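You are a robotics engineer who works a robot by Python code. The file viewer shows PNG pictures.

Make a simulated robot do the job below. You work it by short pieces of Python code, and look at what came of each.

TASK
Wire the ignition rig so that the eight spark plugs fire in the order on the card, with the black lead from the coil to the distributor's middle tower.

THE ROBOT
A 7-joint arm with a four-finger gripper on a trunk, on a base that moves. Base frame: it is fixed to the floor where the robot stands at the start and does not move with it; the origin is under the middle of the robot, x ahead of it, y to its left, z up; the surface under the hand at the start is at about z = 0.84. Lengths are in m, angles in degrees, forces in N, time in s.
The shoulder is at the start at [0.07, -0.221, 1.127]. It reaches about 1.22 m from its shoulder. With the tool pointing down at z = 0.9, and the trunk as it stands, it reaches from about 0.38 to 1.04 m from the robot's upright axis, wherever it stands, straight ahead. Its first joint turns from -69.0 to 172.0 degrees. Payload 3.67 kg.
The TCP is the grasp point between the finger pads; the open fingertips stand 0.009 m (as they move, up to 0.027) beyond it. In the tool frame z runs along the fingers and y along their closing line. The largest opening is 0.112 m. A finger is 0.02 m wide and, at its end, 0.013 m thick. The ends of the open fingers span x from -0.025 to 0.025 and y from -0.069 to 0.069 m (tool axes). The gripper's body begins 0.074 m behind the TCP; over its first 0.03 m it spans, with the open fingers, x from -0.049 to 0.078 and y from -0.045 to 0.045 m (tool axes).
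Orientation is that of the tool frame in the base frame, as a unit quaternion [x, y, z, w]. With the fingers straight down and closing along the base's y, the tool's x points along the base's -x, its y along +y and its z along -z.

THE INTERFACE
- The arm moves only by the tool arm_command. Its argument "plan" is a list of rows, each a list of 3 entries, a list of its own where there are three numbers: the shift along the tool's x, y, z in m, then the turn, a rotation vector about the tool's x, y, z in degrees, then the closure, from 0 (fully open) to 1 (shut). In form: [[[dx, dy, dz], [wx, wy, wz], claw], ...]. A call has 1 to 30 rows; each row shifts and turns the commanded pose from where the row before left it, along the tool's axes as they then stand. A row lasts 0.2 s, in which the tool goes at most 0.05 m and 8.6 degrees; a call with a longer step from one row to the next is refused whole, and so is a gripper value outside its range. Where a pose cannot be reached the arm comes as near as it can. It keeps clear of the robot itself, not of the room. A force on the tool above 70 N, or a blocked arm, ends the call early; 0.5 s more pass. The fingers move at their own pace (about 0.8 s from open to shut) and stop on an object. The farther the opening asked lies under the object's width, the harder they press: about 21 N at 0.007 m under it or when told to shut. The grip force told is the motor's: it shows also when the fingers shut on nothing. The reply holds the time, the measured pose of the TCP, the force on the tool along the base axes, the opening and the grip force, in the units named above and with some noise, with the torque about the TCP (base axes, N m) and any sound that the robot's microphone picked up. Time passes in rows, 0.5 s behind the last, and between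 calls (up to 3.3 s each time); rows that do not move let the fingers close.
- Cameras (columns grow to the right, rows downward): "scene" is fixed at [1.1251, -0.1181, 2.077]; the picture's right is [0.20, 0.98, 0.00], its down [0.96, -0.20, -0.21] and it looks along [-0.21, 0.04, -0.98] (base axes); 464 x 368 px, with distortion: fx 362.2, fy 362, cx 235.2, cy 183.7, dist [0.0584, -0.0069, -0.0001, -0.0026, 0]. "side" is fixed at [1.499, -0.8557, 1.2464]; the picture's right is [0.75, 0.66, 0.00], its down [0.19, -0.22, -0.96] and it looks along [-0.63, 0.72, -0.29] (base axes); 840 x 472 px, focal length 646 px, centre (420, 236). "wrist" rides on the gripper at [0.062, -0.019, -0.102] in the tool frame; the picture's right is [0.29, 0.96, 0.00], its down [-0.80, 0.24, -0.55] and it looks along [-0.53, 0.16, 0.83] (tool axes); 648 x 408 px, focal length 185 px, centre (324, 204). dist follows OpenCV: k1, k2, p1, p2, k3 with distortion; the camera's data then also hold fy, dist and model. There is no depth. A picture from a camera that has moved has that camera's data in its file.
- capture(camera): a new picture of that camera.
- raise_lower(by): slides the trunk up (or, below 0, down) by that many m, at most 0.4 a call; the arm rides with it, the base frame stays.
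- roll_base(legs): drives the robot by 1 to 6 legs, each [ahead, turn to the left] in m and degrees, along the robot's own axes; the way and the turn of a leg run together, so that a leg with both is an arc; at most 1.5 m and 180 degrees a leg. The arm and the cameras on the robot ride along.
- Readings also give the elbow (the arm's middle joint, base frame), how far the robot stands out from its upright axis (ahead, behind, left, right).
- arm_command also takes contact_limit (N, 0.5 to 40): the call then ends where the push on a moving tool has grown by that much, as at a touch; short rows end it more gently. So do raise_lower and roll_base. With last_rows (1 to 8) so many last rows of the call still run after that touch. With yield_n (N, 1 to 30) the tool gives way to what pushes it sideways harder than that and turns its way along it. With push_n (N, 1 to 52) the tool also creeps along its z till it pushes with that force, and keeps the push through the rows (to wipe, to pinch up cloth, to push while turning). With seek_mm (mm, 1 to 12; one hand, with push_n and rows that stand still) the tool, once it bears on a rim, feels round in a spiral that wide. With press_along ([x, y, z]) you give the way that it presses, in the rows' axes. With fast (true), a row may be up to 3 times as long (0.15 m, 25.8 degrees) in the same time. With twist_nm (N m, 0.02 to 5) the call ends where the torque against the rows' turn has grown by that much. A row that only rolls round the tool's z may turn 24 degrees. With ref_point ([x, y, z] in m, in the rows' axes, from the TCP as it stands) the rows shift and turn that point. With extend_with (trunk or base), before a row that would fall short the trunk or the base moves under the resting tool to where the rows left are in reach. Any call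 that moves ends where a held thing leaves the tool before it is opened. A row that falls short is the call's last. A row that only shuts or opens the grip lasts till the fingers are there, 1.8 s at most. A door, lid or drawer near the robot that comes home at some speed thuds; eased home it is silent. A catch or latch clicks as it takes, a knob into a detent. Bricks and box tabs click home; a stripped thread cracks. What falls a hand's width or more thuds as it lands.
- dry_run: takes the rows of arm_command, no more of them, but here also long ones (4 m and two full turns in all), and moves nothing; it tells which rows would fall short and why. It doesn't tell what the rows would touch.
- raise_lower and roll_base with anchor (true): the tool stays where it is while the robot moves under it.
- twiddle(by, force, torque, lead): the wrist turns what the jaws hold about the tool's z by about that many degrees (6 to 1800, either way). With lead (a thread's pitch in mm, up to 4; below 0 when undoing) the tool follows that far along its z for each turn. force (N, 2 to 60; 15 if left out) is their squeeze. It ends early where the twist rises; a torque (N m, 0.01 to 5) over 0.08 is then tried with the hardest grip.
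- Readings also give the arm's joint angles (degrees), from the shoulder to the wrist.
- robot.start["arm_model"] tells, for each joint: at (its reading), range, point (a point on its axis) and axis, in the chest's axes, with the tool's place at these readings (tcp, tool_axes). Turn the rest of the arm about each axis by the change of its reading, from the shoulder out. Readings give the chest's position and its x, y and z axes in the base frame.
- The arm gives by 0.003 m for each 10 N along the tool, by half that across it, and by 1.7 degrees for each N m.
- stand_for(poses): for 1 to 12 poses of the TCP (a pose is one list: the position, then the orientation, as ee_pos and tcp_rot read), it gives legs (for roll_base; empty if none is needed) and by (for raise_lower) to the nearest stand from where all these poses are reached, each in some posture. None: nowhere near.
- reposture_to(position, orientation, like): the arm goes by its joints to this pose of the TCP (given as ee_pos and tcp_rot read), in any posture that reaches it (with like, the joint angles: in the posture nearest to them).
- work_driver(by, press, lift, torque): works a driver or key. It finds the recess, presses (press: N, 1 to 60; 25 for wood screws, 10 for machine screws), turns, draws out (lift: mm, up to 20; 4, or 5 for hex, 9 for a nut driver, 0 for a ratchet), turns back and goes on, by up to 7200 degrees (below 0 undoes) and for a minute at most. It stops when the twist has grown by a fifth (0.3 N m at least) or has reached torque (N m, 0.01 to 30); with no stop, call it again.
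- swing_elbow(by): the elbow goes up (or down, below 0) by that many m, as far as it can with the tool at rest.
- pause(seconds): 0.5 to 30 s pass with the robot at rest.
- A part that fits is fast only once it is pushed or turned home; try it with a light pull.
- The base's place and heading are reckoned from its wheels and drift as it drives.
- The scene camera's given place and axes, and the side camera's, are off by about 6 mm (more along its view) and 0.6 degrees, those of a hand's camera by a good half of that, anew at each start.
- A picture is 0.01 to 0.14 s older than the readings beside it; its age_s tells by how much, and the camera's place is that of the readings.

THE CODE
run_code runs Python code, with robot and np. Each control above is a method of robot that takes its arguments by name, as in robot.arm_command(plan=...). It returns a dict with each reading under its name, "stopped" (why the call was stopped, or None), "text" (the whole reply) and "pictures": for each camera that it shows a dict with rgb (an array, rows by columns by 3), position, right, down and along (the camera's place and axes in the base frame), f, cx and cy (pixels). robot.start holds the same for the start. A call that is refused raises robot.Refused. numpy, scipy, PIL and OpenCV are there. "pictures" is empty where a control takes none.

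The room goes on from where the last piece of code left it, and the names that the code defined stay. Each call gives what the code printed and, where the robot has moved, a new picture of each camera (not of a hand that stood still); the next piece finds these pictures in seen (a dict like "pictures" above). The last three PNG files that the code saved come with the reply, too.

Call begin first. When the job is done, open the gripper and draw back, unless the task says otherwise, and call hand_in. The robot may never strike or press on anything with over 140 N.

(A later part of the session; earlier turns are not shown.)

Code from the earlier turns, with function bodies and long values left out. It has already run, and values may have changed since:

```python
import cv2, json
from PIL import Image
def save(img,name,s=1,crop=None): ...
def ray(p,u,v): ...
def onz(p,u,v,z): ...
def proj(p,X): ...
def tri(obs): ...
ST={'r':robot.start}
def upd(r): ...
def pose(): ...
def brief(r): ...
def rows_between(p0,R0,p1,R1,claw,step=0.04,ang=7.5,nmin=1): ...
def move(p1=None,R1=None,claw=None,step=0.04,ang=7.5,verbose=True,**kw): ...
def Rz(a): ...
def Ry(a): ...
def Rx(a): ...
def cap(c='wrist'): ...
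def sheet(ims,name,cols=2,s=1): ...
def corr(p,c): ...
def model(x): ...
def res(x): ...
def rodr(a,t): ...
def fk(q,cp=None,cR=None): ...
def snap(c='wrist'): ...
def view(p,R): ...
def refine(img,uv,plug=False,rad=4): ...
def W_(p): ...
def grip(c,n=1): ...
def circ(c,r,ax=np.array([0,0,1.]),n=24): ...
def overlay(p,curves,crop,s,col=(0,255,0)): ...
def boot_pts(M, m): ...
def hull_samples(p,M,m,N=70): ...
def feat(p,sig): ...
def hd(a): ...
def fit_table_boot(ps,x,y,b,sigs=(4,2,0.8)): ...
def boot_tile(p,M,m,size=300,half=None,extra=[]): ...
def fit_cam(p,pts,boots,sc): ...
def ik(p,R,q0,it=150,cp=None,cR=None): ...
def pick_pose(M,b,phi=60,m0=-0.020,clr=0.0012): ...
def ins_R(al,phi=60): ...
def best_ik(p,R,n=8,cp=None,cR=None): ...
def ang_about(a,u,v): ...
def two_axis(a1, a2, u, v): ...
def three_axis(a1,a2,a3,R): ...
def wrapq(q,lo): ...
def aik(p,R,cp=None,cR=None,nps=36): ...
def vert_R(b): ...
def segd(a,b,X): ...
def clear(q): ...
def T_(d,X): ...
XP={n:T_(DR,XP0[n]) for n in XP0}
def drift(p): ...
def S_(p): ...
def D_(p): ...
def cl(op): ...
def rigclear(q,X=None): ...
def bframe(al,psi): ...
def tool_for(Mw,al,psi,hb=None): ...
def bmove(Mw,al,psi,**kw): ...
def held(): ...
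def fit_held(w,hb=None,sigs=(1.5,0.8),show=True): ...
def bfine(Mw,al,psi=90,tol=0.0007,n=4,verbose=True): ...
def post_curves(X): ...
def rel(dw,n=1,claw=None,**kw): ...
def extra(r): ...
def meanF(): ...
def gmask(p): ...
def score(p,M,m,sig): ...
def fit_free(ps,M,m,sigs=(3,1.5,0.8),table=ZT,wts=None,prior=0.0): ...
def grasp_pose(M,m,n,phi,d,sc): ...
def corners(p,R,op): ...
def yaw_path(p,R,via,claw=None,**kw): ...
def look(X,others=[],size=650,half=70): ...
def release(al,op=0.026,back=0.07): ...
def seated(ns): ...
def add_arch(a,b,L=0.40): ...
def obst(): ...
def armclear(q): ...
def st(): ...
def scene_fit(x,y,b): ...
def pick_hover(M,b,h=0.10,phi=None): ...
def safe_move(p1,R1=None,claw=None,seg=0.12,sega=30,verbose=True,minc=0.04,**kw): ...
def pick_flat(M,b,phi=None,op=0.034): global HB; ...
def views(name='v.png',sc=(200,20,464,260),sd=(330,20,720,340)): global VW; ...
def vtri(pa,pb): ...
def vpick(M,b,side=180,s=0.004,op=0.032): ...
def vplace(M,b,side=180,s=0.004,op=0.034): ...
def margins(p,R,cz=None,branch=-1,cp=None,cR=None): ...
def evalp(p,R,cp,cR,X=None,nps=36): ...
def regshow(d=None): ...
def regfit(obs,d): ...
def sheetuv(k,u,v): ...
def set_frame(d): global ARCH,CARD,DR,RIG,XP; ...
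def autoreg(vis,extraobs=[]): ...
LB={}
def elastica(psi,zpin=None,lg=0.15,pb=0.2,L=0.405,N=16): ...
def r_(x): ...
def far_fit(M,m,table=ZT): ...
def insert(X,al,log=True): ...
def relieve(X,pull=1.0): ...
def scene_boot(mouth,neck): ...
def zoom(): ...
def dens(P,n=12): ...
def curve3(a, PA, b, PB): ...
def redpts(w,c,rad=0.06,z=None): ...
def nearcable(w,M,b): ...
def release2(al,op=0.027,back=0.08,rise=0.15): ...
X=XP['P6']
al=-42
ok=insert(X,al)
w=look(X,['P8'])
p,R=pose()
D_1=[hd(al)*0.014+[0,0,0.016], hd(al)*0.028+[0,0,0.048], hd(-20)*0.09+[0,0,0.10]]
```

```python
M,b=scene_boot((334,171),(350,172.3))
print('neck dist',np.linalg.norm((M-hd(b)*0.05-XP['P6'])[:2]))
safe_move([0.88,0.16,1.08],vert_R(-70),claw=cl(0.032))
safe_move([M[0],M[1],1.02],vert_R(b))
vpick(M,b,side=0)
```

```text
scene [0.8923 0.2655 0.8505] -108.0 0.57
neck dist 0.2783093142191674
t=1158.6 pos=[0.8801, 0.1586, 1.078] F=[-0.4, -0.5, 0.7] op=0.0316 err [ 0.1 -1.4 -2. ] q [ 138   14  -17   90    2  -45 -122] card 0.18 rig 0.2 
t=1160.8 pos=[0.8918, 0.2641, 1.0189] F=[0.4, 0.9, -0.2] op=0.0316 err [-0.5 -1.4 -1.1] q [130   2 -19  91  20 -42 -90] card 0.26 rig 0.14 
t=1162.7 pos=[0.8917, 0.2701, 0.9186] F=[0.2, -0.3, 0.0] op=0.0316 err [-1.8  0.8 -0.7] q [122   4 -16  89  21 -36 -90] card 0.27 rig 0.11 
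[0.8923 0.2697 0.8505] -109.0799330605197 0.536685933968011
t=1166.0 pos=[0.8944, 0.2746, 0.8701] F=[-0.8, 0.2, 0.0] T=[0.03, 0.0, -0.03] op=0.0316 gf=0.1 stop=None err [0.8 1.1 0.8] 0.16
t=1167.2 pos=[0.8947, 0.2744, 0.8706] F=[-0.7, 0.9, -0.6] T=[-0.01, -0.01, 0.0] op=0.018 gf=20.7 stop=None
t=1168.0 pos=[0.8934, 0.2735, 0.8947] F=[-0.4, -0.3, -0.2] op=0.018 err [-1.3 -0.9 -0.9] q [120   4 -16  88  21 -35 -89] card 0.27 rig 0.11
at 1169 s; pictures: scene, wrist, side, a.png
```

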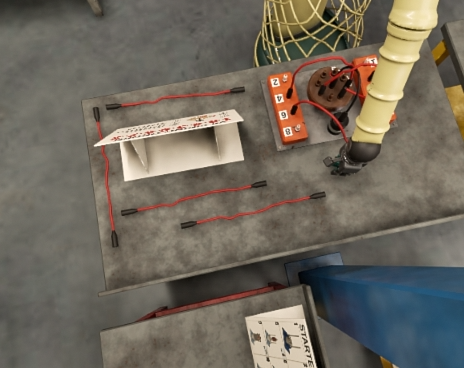

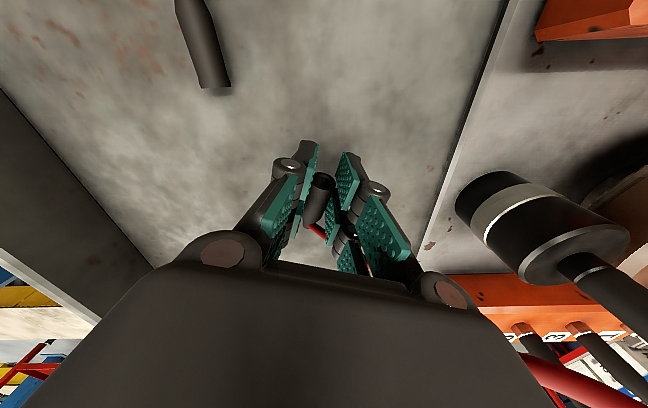

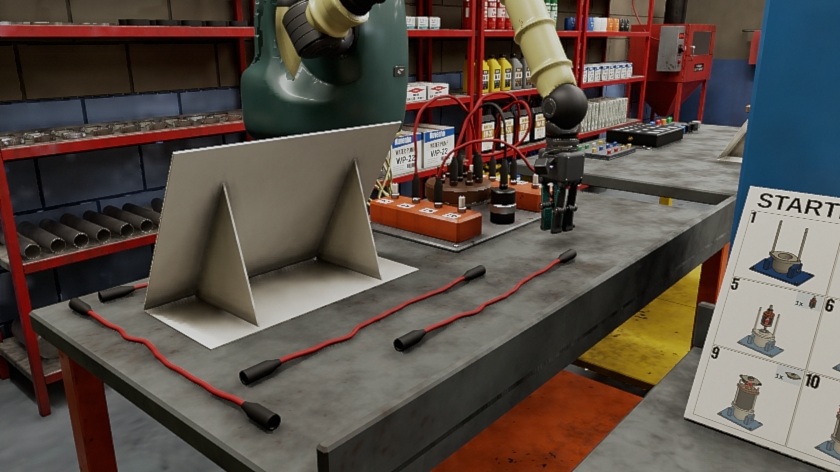

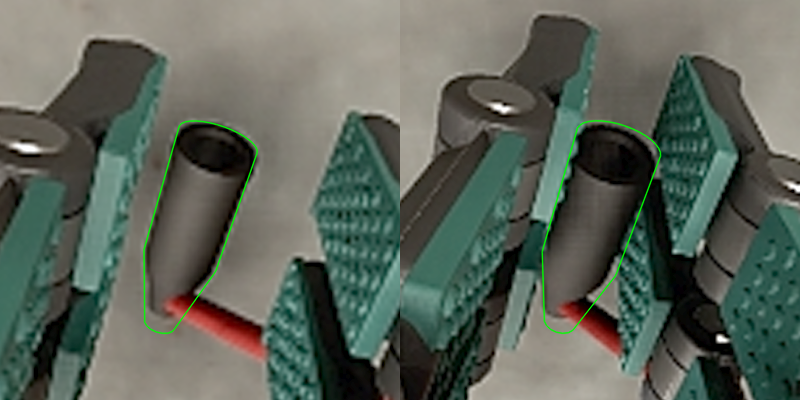

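```python
bt=-45; N=XP['P6']+hd(33)*0.306; Mt=N+hd(bt)*0.05; print(Mt)
safe_move([0.93,0.28,0.895],vert_R(-78),step=0.015)
M,b=vplace(Mt,bt,side=0)
```

```text
[0.9648 0.2951 0.9343]
t=1170.7 pos=[0.9288, 0.2827, 0.8947] F=[0.3, 0.0, 0.4] op=0.018 err [-1.2  2.7 -0.3] q [ 119    8  -11   82   10  -37 -111] card 0.28 rig 0.13 
t=1172.9 pos=[0.962, 0.2983, 0.8887] F=[-0.1, -0.4, -0.5] op=0.018 err [0.1 0.3 0.7] q [ 116   11   -4   76   -1  -40 -135] card 0.3 rig 0.14 
t=1175.1 pos=[0.9624, 0.2981, 0.8684] F=[-1.1, 1.4, 1.0] T=[0.04, 0.04, 0.03] op=0.018 gf=20.6 stop=stopped in row 7: the force on the tool changed by as much as was asked; the commanded pose now lies on the row's line, as far along as the tool got err [0.5 0.1 0.4] 0.47
t=1175.8 pos=[0.9631, 0.2977, 0.8689] F=[-0.1, -0.3, 0.3] T=[-0.01, 0.02, 0.0] op=0.0345 gf=0.1 stop=None
t=1178.3 pos=[0.9604, 0.2977, 0.949] F=[-0.8, 0.2, -1.0] op=0.0345 err [-1.5 -0.3 -1. ] q [ 121   11   -4   77   -3  -43 -133] card 0.31 rig 0.17 
[0.9696 0.2925 0.8505] -37.46935311391035 0.6568553637769223
at 1179 s; pictures: scene, wrist, side, b.png
```

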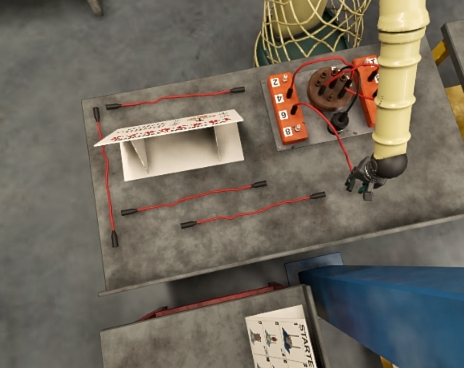

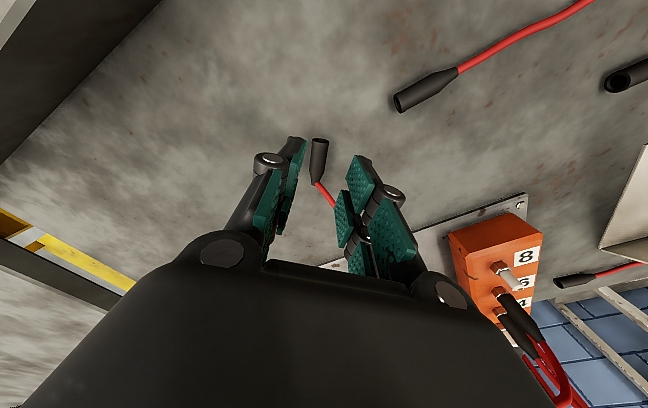

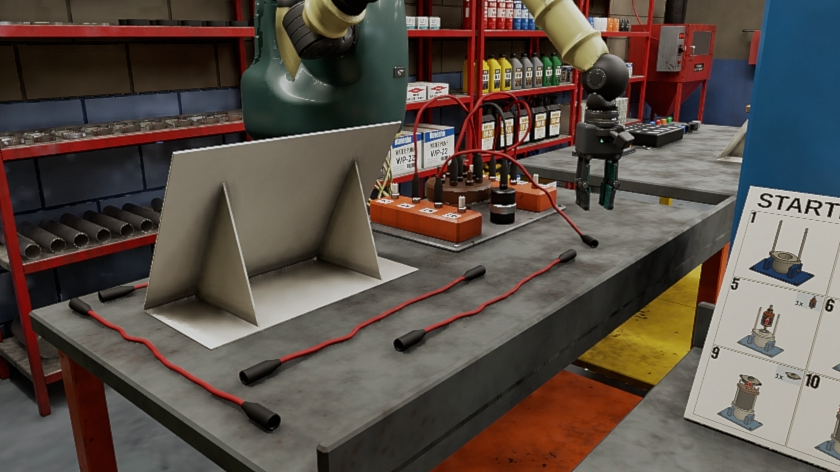

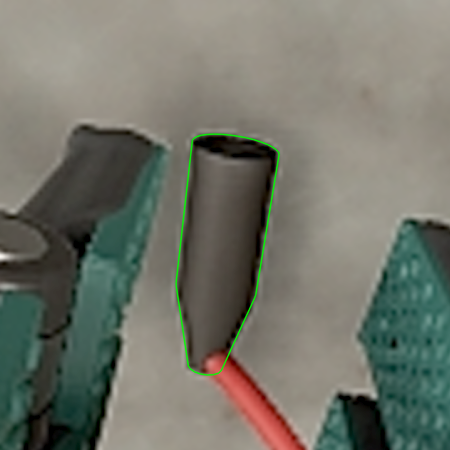

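```python
M0=-0.031
pk,Rk=pick_pose(M,b,39,M0); q,e,pts=ik(pk,Rk,ST['r']['joint angles']); print(np.round(q),e,armclear(q),margins(pk,Rk))
M,b=pick_hover(M,b,0.08,phi=39)
```

```text
[ 111.  -21.  -29.   94.   -3.    0. -114.] 5.815840535081992e-06 0.031113657608683648 (np.float64(48.3), [114, 25, 22, 94, -114, -50, -51], np.float64(1.43))
t=1181.4 pos=[0.9494, 0.3076, 0.9589] F=[0.0, -0.9, -0.2] op=0.0345 err [ 2.1 -2.   0.5] q [ 120  -19  -26   97   -4   -3 -117] card 0.35 rig 0.08 
hover fit [0.9699 0.2934 0.8505] -37.6 0.65
at pick: q [ 111.  -21.  -29.   94.   -2.    0. -115.] e 0.0 card 0.363 rig 0.031
at 1182 s; pictures: scene, wrist, side, a.png
```

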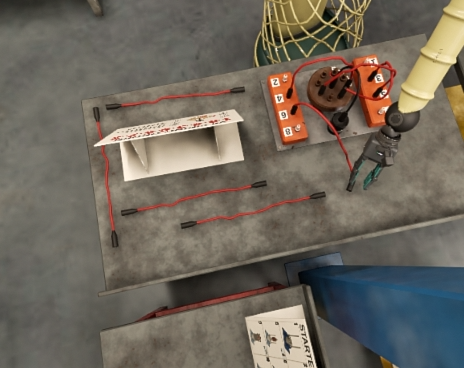

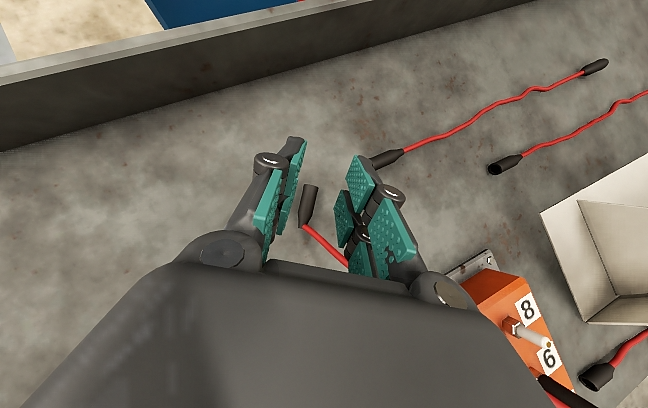

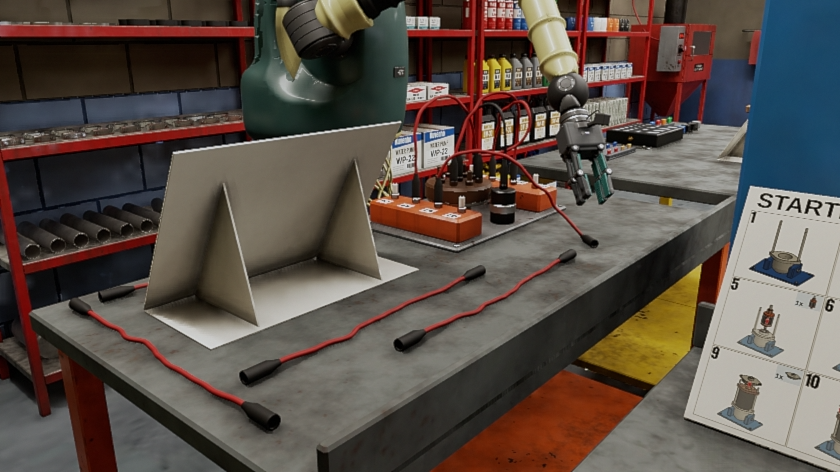

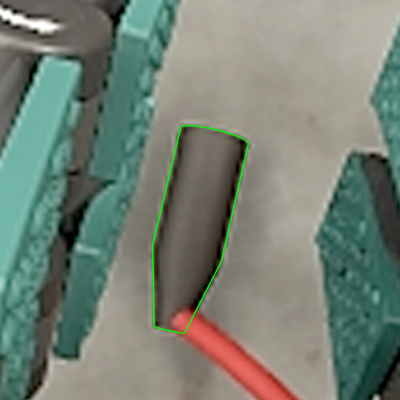

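```python
print(ST['r']['elbow'],ST['r']['joint angles'])
r=upd(robot.swing_elbow(by=0.1)); print(r['elbow'],r['joint angles'])
pk,Rk=pick_pose(M,b,39,M0); q,e,pts=ik(pk,Rk,ST['r']['joint angles']); print(np.round(q),e,armclear(q))
b3=pick_flat(M,b,phi=39,op=0.030)
```

```text
[0.5479, 0.5449, 1.4836] [120.0, -19.4, -25.8, 97.2, -4.5, -3.2, -117.3]
[0.5693, 0.4372, 1.5287] [124.7, -6.0, -11.1, 97.3, -84.6, -16.2, -49.2]
[116. -11. -16.  94. -95. -12. -32.] 0.00017299814812417102 0.04318623687087439
t=1185.8 pos=[0.9465, 0.3092, 0.9054] F=[-0.3, 0.7, -0.5] op=0.0296 err [-1.1 -1.4  1. ] q [119  -9 -14  96 -92 -14 -38] card 0.36 rig 0.06 
[0.9694 0.2927 0.8505] -37.4 0.59
t=1187.6 pos=[0.9492, 0.3098, 0.886] F=[-0.4, 0.3, -0.4] T=[-0.01, 0.01, -0.02] op=0.0296 gf=0.2 stop=None err [ 2.2  0.1 -0.7] 0.28
t=1188.5 pos=[0.946, 0.311, 0.8783] F=[0.2, 0.4, 0.1] T=[0.01, -0.02, 0.0] op=0.0296 gf=0.1 stop=None err [-1.   1.3 -0.4] 0.32
corner 1.1
in tool [ 0.0053 -0.0018  0.0407] [0.7641 0.1692 0.6225] 0.26
t=1189.8 pos=[0.9463, 0.3112, 0.8786] F=[0.3, 0.4, 0.9] T=[0.03, -0.04, -0.04] op=0.0183 gf=20.9 stop=None
{'M': array([0.0053, 0.0003, 0.0404]), 'm': array([0.7774, 0.    , 0.6291])}
t=1191.6 pos=[0.9444, 0.3116, 0.9362] F=[0.5, 0.0, -0.9] op=0.0183 err [-1.8  0.5 -2.4] q [122  -8 -13  97 -88 -14 -43] card 0.35 rig 0.07 
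held fit [-0.1457 -0.1756 -0.2662  0.8915 -0.2645] [0.0054 0.     0.0399] [ 0.787  -0.0046  0.6169] 0.52
at 1192 s; pictures: scene, wrist, side, a.png
```

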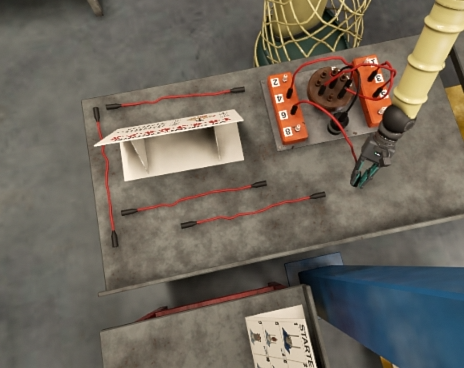

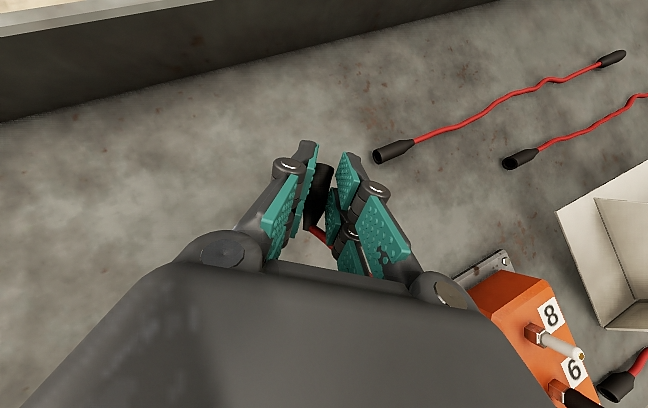

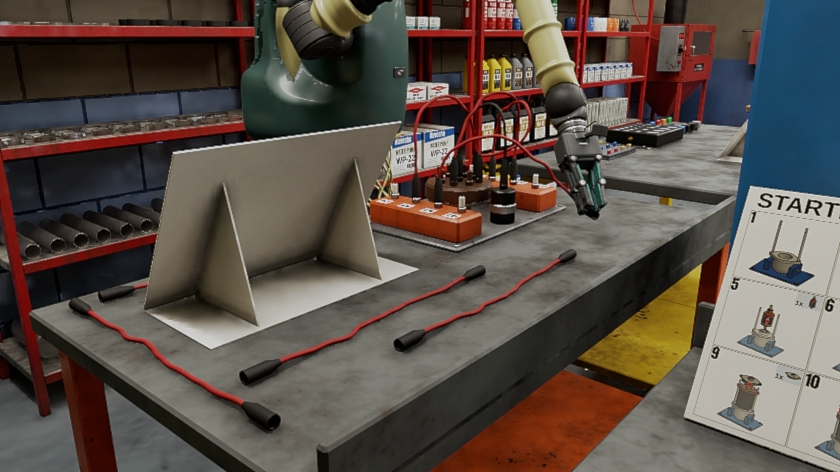

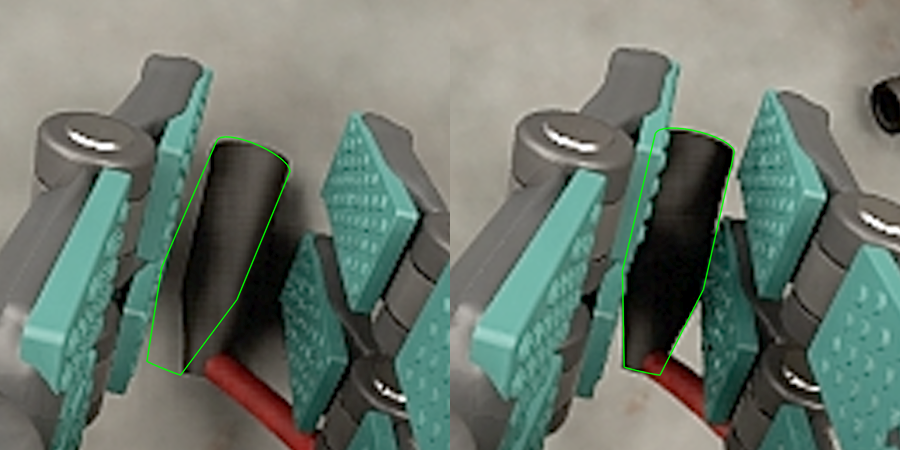

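```python
HB={'M':np.array([0.0047,0.0,0.040]),'m':np.array([0.779,0,0.627])}
X=XP['T4']; al=-41
bmove([0.93,0.28,1.0],-42,45,step=0.02)
bmove([0.85,0.24,1.07],-42,88,step=0.02)
bmove([0.76,0.225,1.06],al,90,step=0.015)
print(meanF())
views('v.png',sc=(240,20,464,200),sd=(360,0,700,260))
```

```text
t=1194.5 pos=[0.9298, 0.2799, 1.0416] F=[0.1, 0.2, -1.5] op=0.0183 err [ 0.1 -0.3  1.3] q [ 127   33   21   81  -38  -60 -116] card 0.28 rig 0.19 
t=1196.9 pos=[0.8727, 0.2223, 1.0973] F=[1.1, -0.2, -0.2] op=0.0183 err [ 2.5  0.5 -2.4] q [ 118   44   31   66  -14  -97 -130] card 0.18 rig 0.23 
t=1198.9 pos=[0.7802, 0.2069, 1.0886] F=[0.4, 0.0, 0.4] op=0.0183 err [-1.1  0.4 -0.1] q [ 126   53   27   82  -18  -92 -127] card 0.14 rig 0.18 
[ 0.3  -0.13 -0.23]
at 1200 s; pictures: scene, wrist, side, v.png
```

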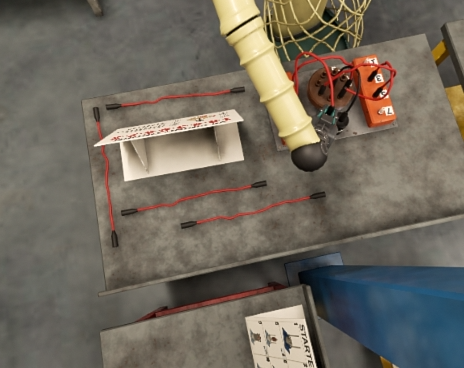

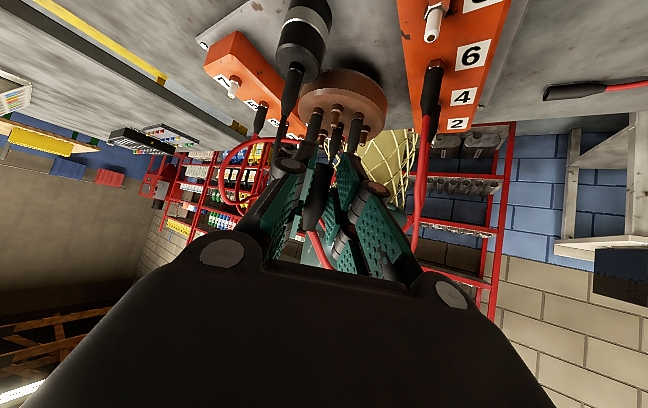

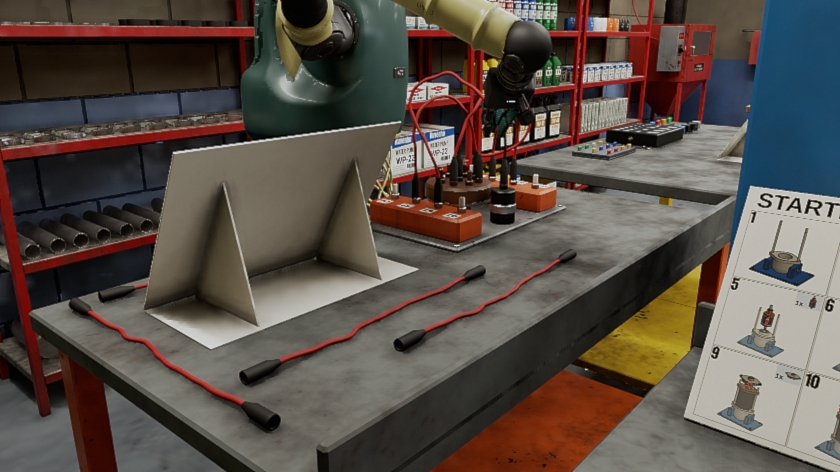

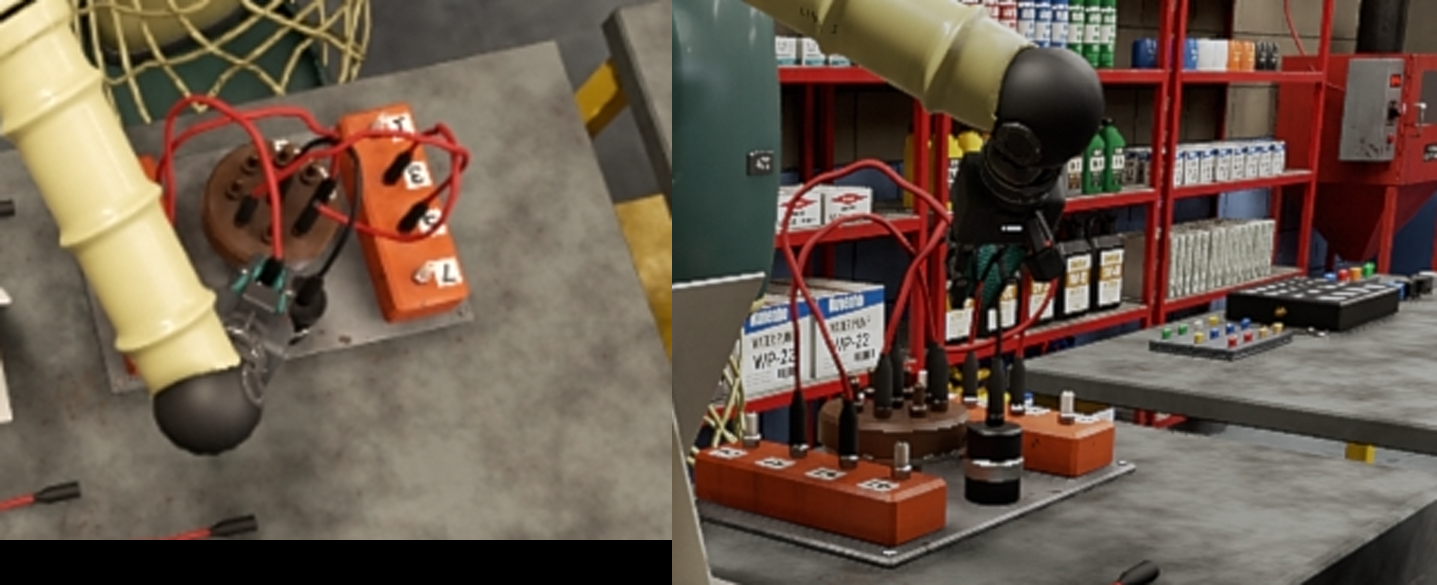

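```python
bmove(X+hd(-50)*0.05+[0,0,0.045],al,90,step=0.012,contact_limit=3.5,minc=0.03)
p,R=tool_for(X+hd(al)*0.022+[0,0,0.013],al,90); move(p,R,step=0.008,contact_limit=3.5)
p,R=tool_for(X+[0,0,0.009],al,90); move(p,R,step=0.005,contact_limit=3.5)
bfine(X+[0,0,0.009],al)
w=look(X,[]); Mf,mf=fit_held(w); print(meanF(),clear(ST['r']['joint angles']))
views('v.png',sc=(240,20,464,200),sd=(360,0,700,260))
```

```text
t=1204.5 pos=[0.7171, 0.2341, 1.0345] F=[0.7, -0.4, 0.4] op=0.0183 err [ 1.6 -0.2  0.4] q [ 127   57   25   94  -21  -82 -126] card 0.1 rig 0.11 
t=1206.8 pos=[0.7004, 0.258, 1.0026] F=[0.2, 0.9, -0.9] T=[0.03, 0.01, -0.01] op=0.0183 gf=20.8 stop=None err [ 0.4 -0.1  0.5] 0.36
t=1208.3 pos=[0.6821, 0.2705, 0.9979] F=[-0.1, -1.0, 0.0] T=[0.0, -0.03, 0.01] op=0.0183 gf=21.0 stop=None err [-1.3 -2.1 -0.2] 0.19
fine 3 [ 0.4 -0.4 -0.3] [ 0.007  -0.0022 -1.    ]
held fit [ 0.5962  2.7579 -0.8735  0.7253 -0.9913] [0.0055 0.0023 0.0389] [ 0.7868 -0.0173  0.617 ] 0.25
[0.2  0.19 0.3 ] 0.10108381259638577
at 1214 s; pictures: scene, wrist, side, a.png, v.png
```

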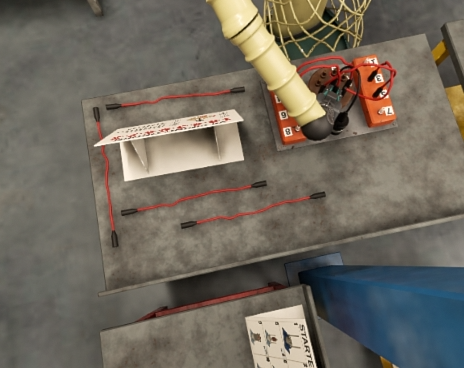

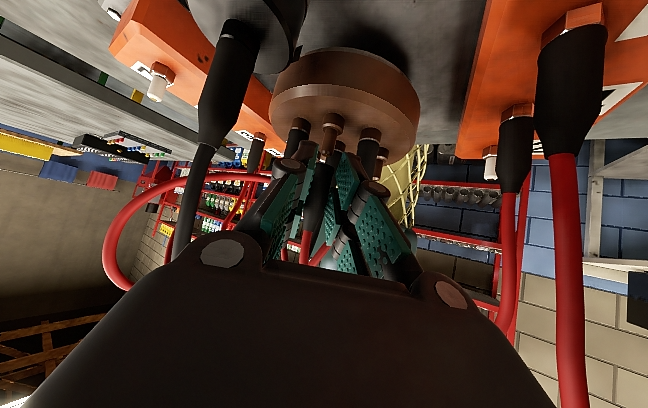

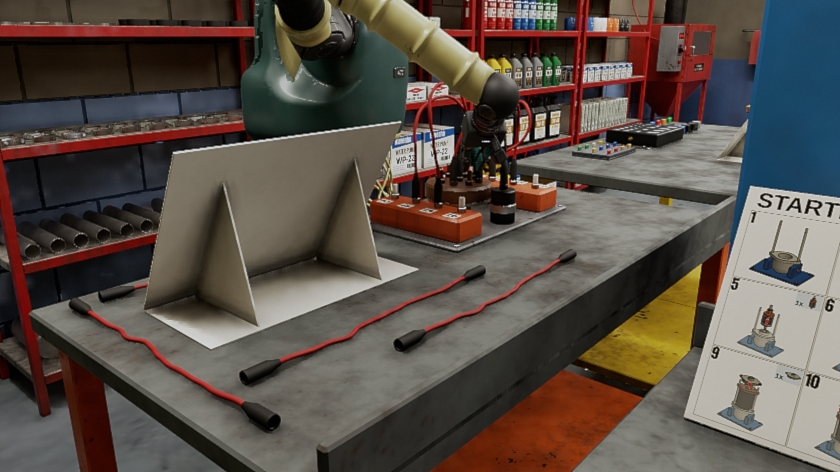

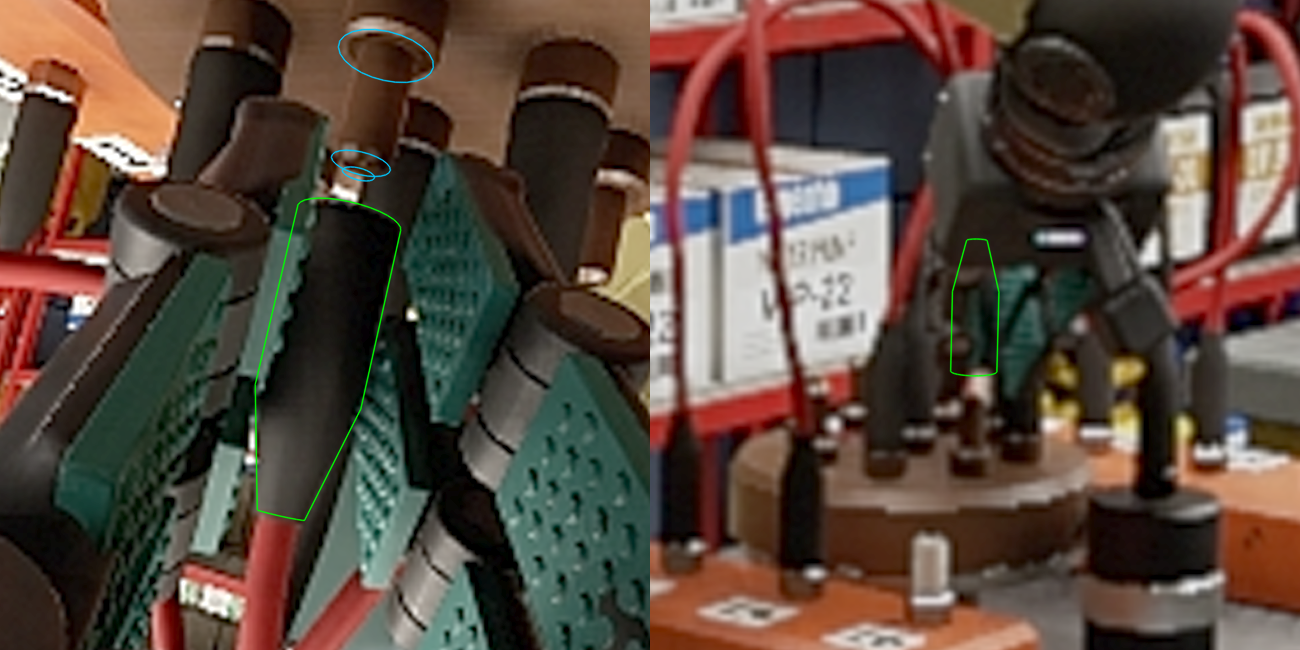

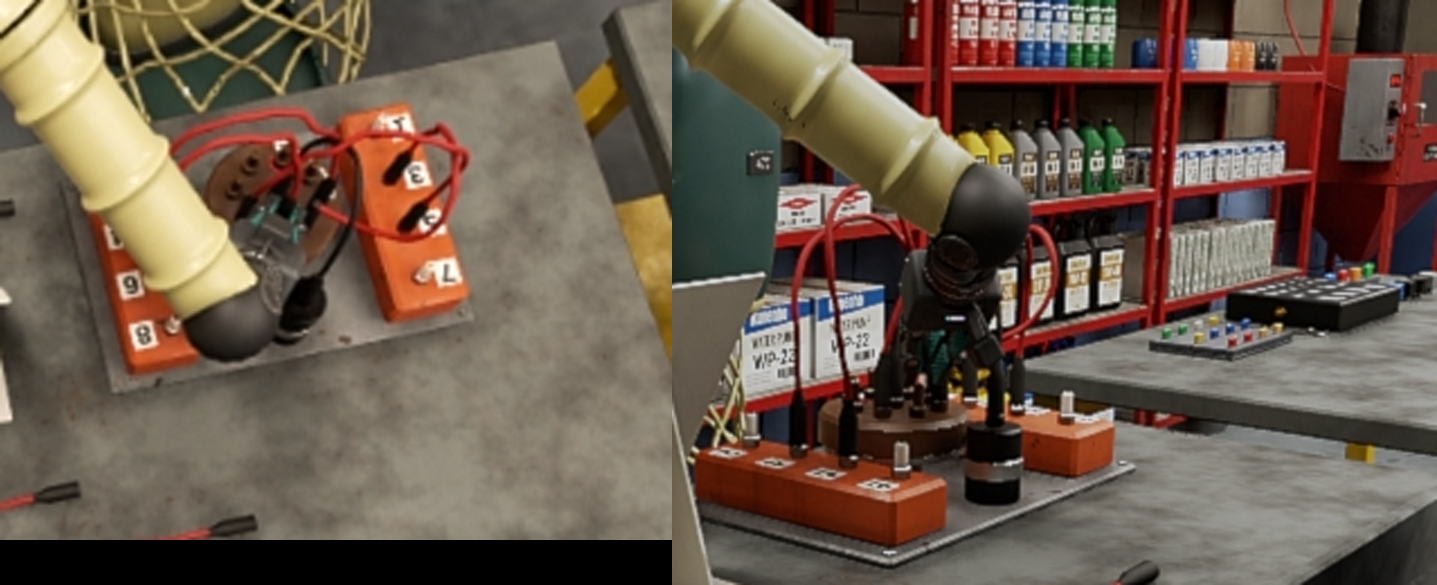

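```python
bfine(X+[0,0,0.006],al)
ok=insert(X,al)
if ok: relieve(X)
w=look(X,[]); print(clear(ST['r']['joint angles']))
```

```text
fine 3 [ 0.1  1.1 -1.3] [-0.0048 -0.0082 -0.9999]
[-2.  -0.   4.8] [-0.3  0.4 -0.2] 0.0183
[ 0.4 -0.   1.1] [ 0.   0.5 -0.5] 0.0183
[ 0.   0.7 -1.8] [-0.2  0.  -0.2] 0.0183
[-0.5 -0.  -5.4] [-0.1  0.6 -0.4] 0.0183
[-0.   1.6 -8.3] [-0.9  0.6 -0.3] 0.0183
[  0.3   0.6 -11.9] [-1.2  1.5  2.2] 0.0183
[ -1.6   0.2 -12.3] [0.8 1.3 2.7] 0.0183
[ -0.4   0.8 -17. ] [-0.8  1.3  2.7] 0.0183
[  0.1   1.4 -17.4] [-0.9  1.3  6.1] 0.0183
[ -0.1   0.6 -19.3] [-1.4  0.7  9. ] 0.0183
[ -0.8  -0.  -19.2] [ 1.1  0.1 11.3] 0.0183
[ -1.   -0.5 -22. ] [-0.5  1.2  9. ] 0.0183
[  0.    0.7 -23.5] [1.6 2.9 9.4] 0.0183 heard: snap
[ -0.4   0.9 -24.5] [-1.4  0.4 14.9] 0.0183
snapped True ['heard: snap']
pull [-2.6 -0.4 -7.3] depth 23.6 []
0.08787935387210849
at 1242 s; pictures: scene, wrist, side, a.png
```

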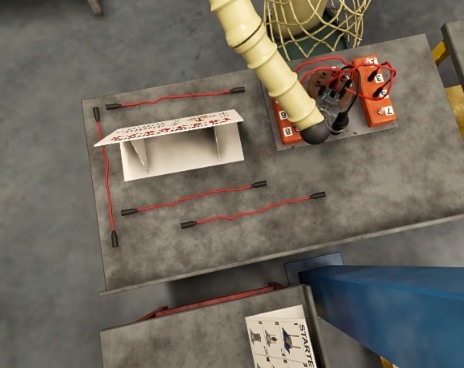

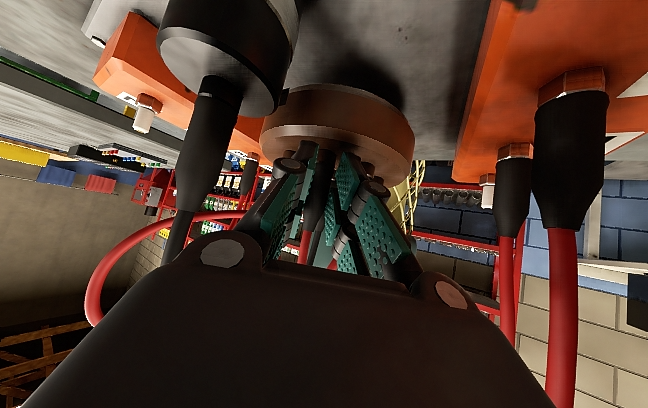

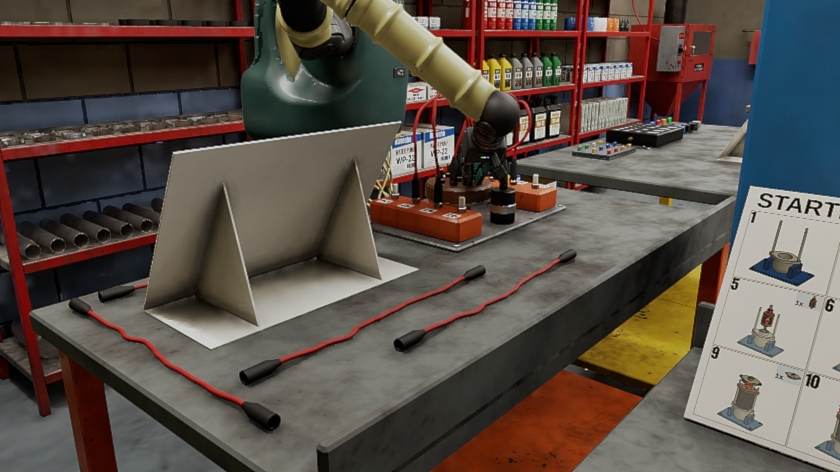

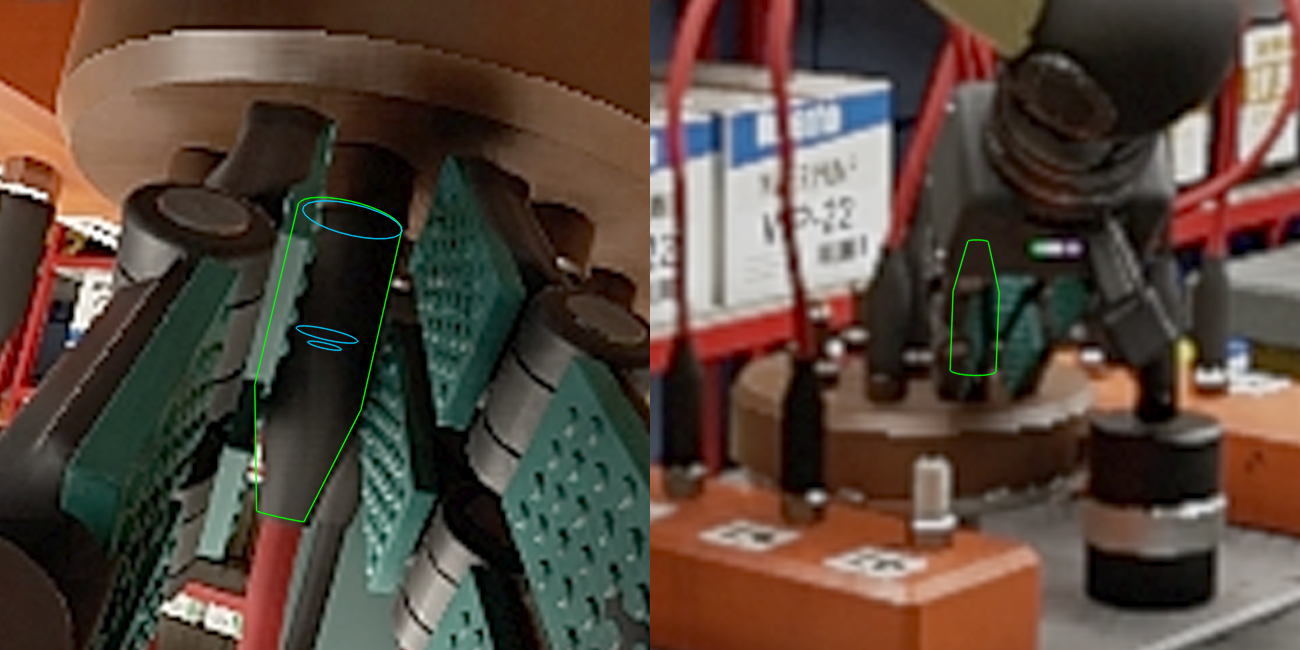

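```python
p,R=pose()
grip(cl(0.025),2)
for d in [hd(al)*0.016+[0,0,0.012], hd(al)*0.045+[0,0,0.04]]:
    r=move(p+d,R,step=0.006,contact_limit=3.5)
    if r['stopped']: raise RuntimeError(r['text'])
seated(['T4'])
safe_move(p+hd(al)*0.13+[0,0,0.12],R,step=0.012,contact_limit=3)
safe_move([0.90,0.05,1.22],vert_R(-70))
views('v.png',sc=(240,20,464,200),sd=(360,0,700,260))
```

```text
t=1243.5 pos=[0.6831, 0.2739, 0.9659] F=[0.5, -0.4, 0.7] T=[-0.01, 0.02, 0.01] op=0.0253 gf=0.1 stop=None
t=1244.8 pos=[0.6963, 0.2637, 0.9781] F=[0.7, 0.0, -0.2] T=[-0.02, 0.02, 0.0] op=0.0253 gf=0.0 stop=None err [1.2 0.5 0.4] 0.15
t=1246.8 pos=[0.7164, 0.243, 1.0064] F=[-1.1, -0.3, -0.2] T=[0.0, 0.01, 0.01] op=0.0253 gf=0.1 stop=None err [-0.6 -1.2  0.7] 0.19
t=1252.9 pos=[0.7804, 0.1884, 1.0836] F=[0.2, 0.5, -0.5] op=0.0253 err [-0.7 -0.  -2.1] q [ 126   54   26   81  -19  -93 -128] card 0.13 rig 0.19 
t=1256.0 pos=[0.9007, 0.0514, 1.2226] F=[-0.1, 0.2, 0.1] op=0.0253 err [0.7 1.4 2.6] q [ 148   44   10   78  -45  -72 -100] card 0.21 rig 0.35
at 1257 s; pictures: scene, wrist, side, s.png, v.png
```

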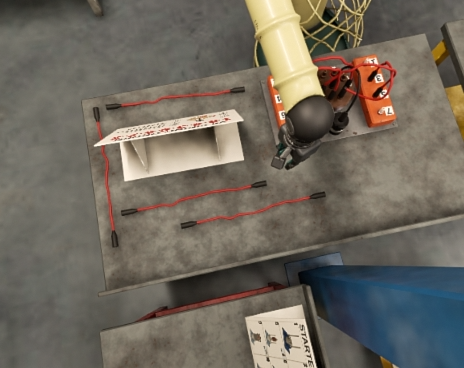

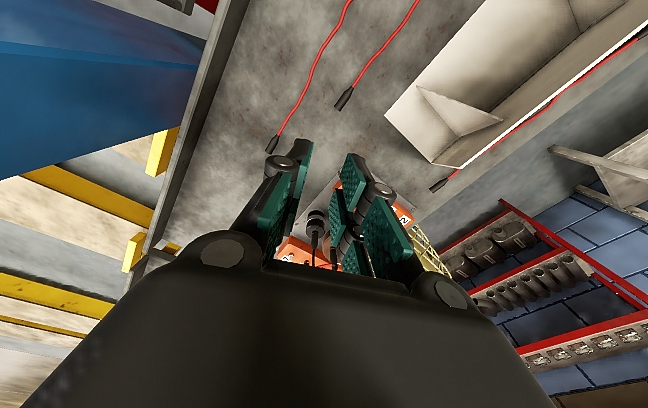

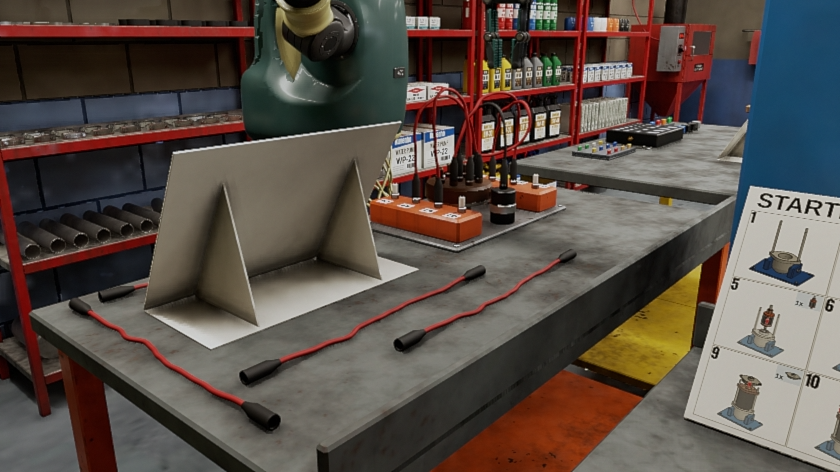

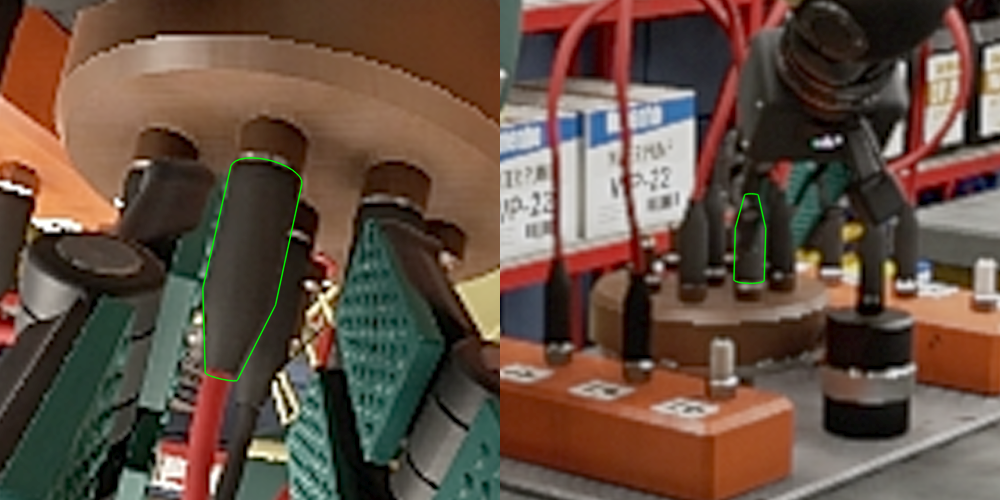

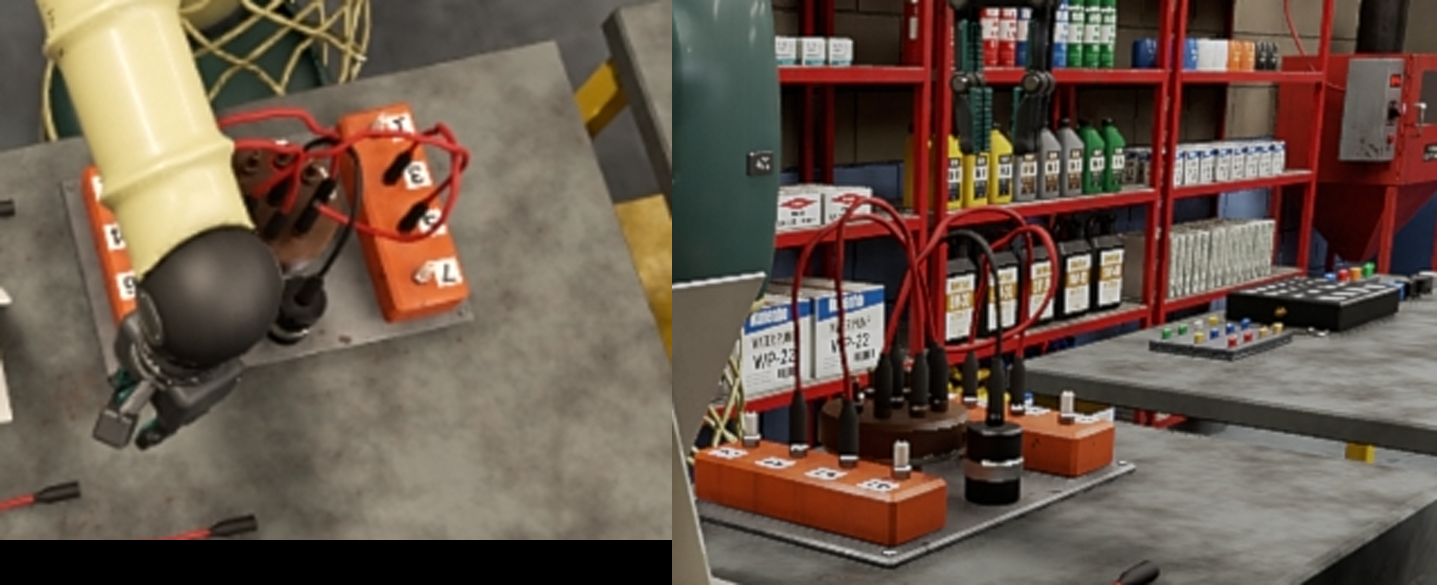

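```python
M0=-0.021
M,b=LB['E0'][0].copy(),LB['E0'][1]
pk,Rk=pick_pose(M,b,58,M0)
safe_move([0.97,-0.20,1.15],Rk,claw=cl(0.034))
print(ST['r']['elbow'])
def zoom2():
    global ZA,ZB_
    a=S_(snap('scene')); b=D_(snap('side')); ZA,ZB_=a,b
    ia=cv2.resize(np.ascontiguousarray(a['rgb'][35:145,260:420]),None,fx=6,fy=6,interpolation=cv2.INTER_CUBIC)
    ib=cv2.resize(np.ascontiguousarray(b['rgb'][70:220,385:560]),None,fx=5.5,fy=5.5,interpolation=cv2.INTER_CUBIC)
    Image.fromarray(ia).save('za.png'); Image.fromarray(ib).save('zb.png')
zoom2()
```

```text
t=1261.1 pos=[0.9702, -0.1993, 1.1483] F=[-1.0, 1.3, -0.5] op=0.0334 err [ 0.2  0.7 -1.7] q [125  29 -15  63 -72 -60 -69] card 0.19 rig 0.29 
[0.5703, 0.1306, 1.4907]
at 1262 s; pictures: scene, wrist, side, za.png, zb.png
```

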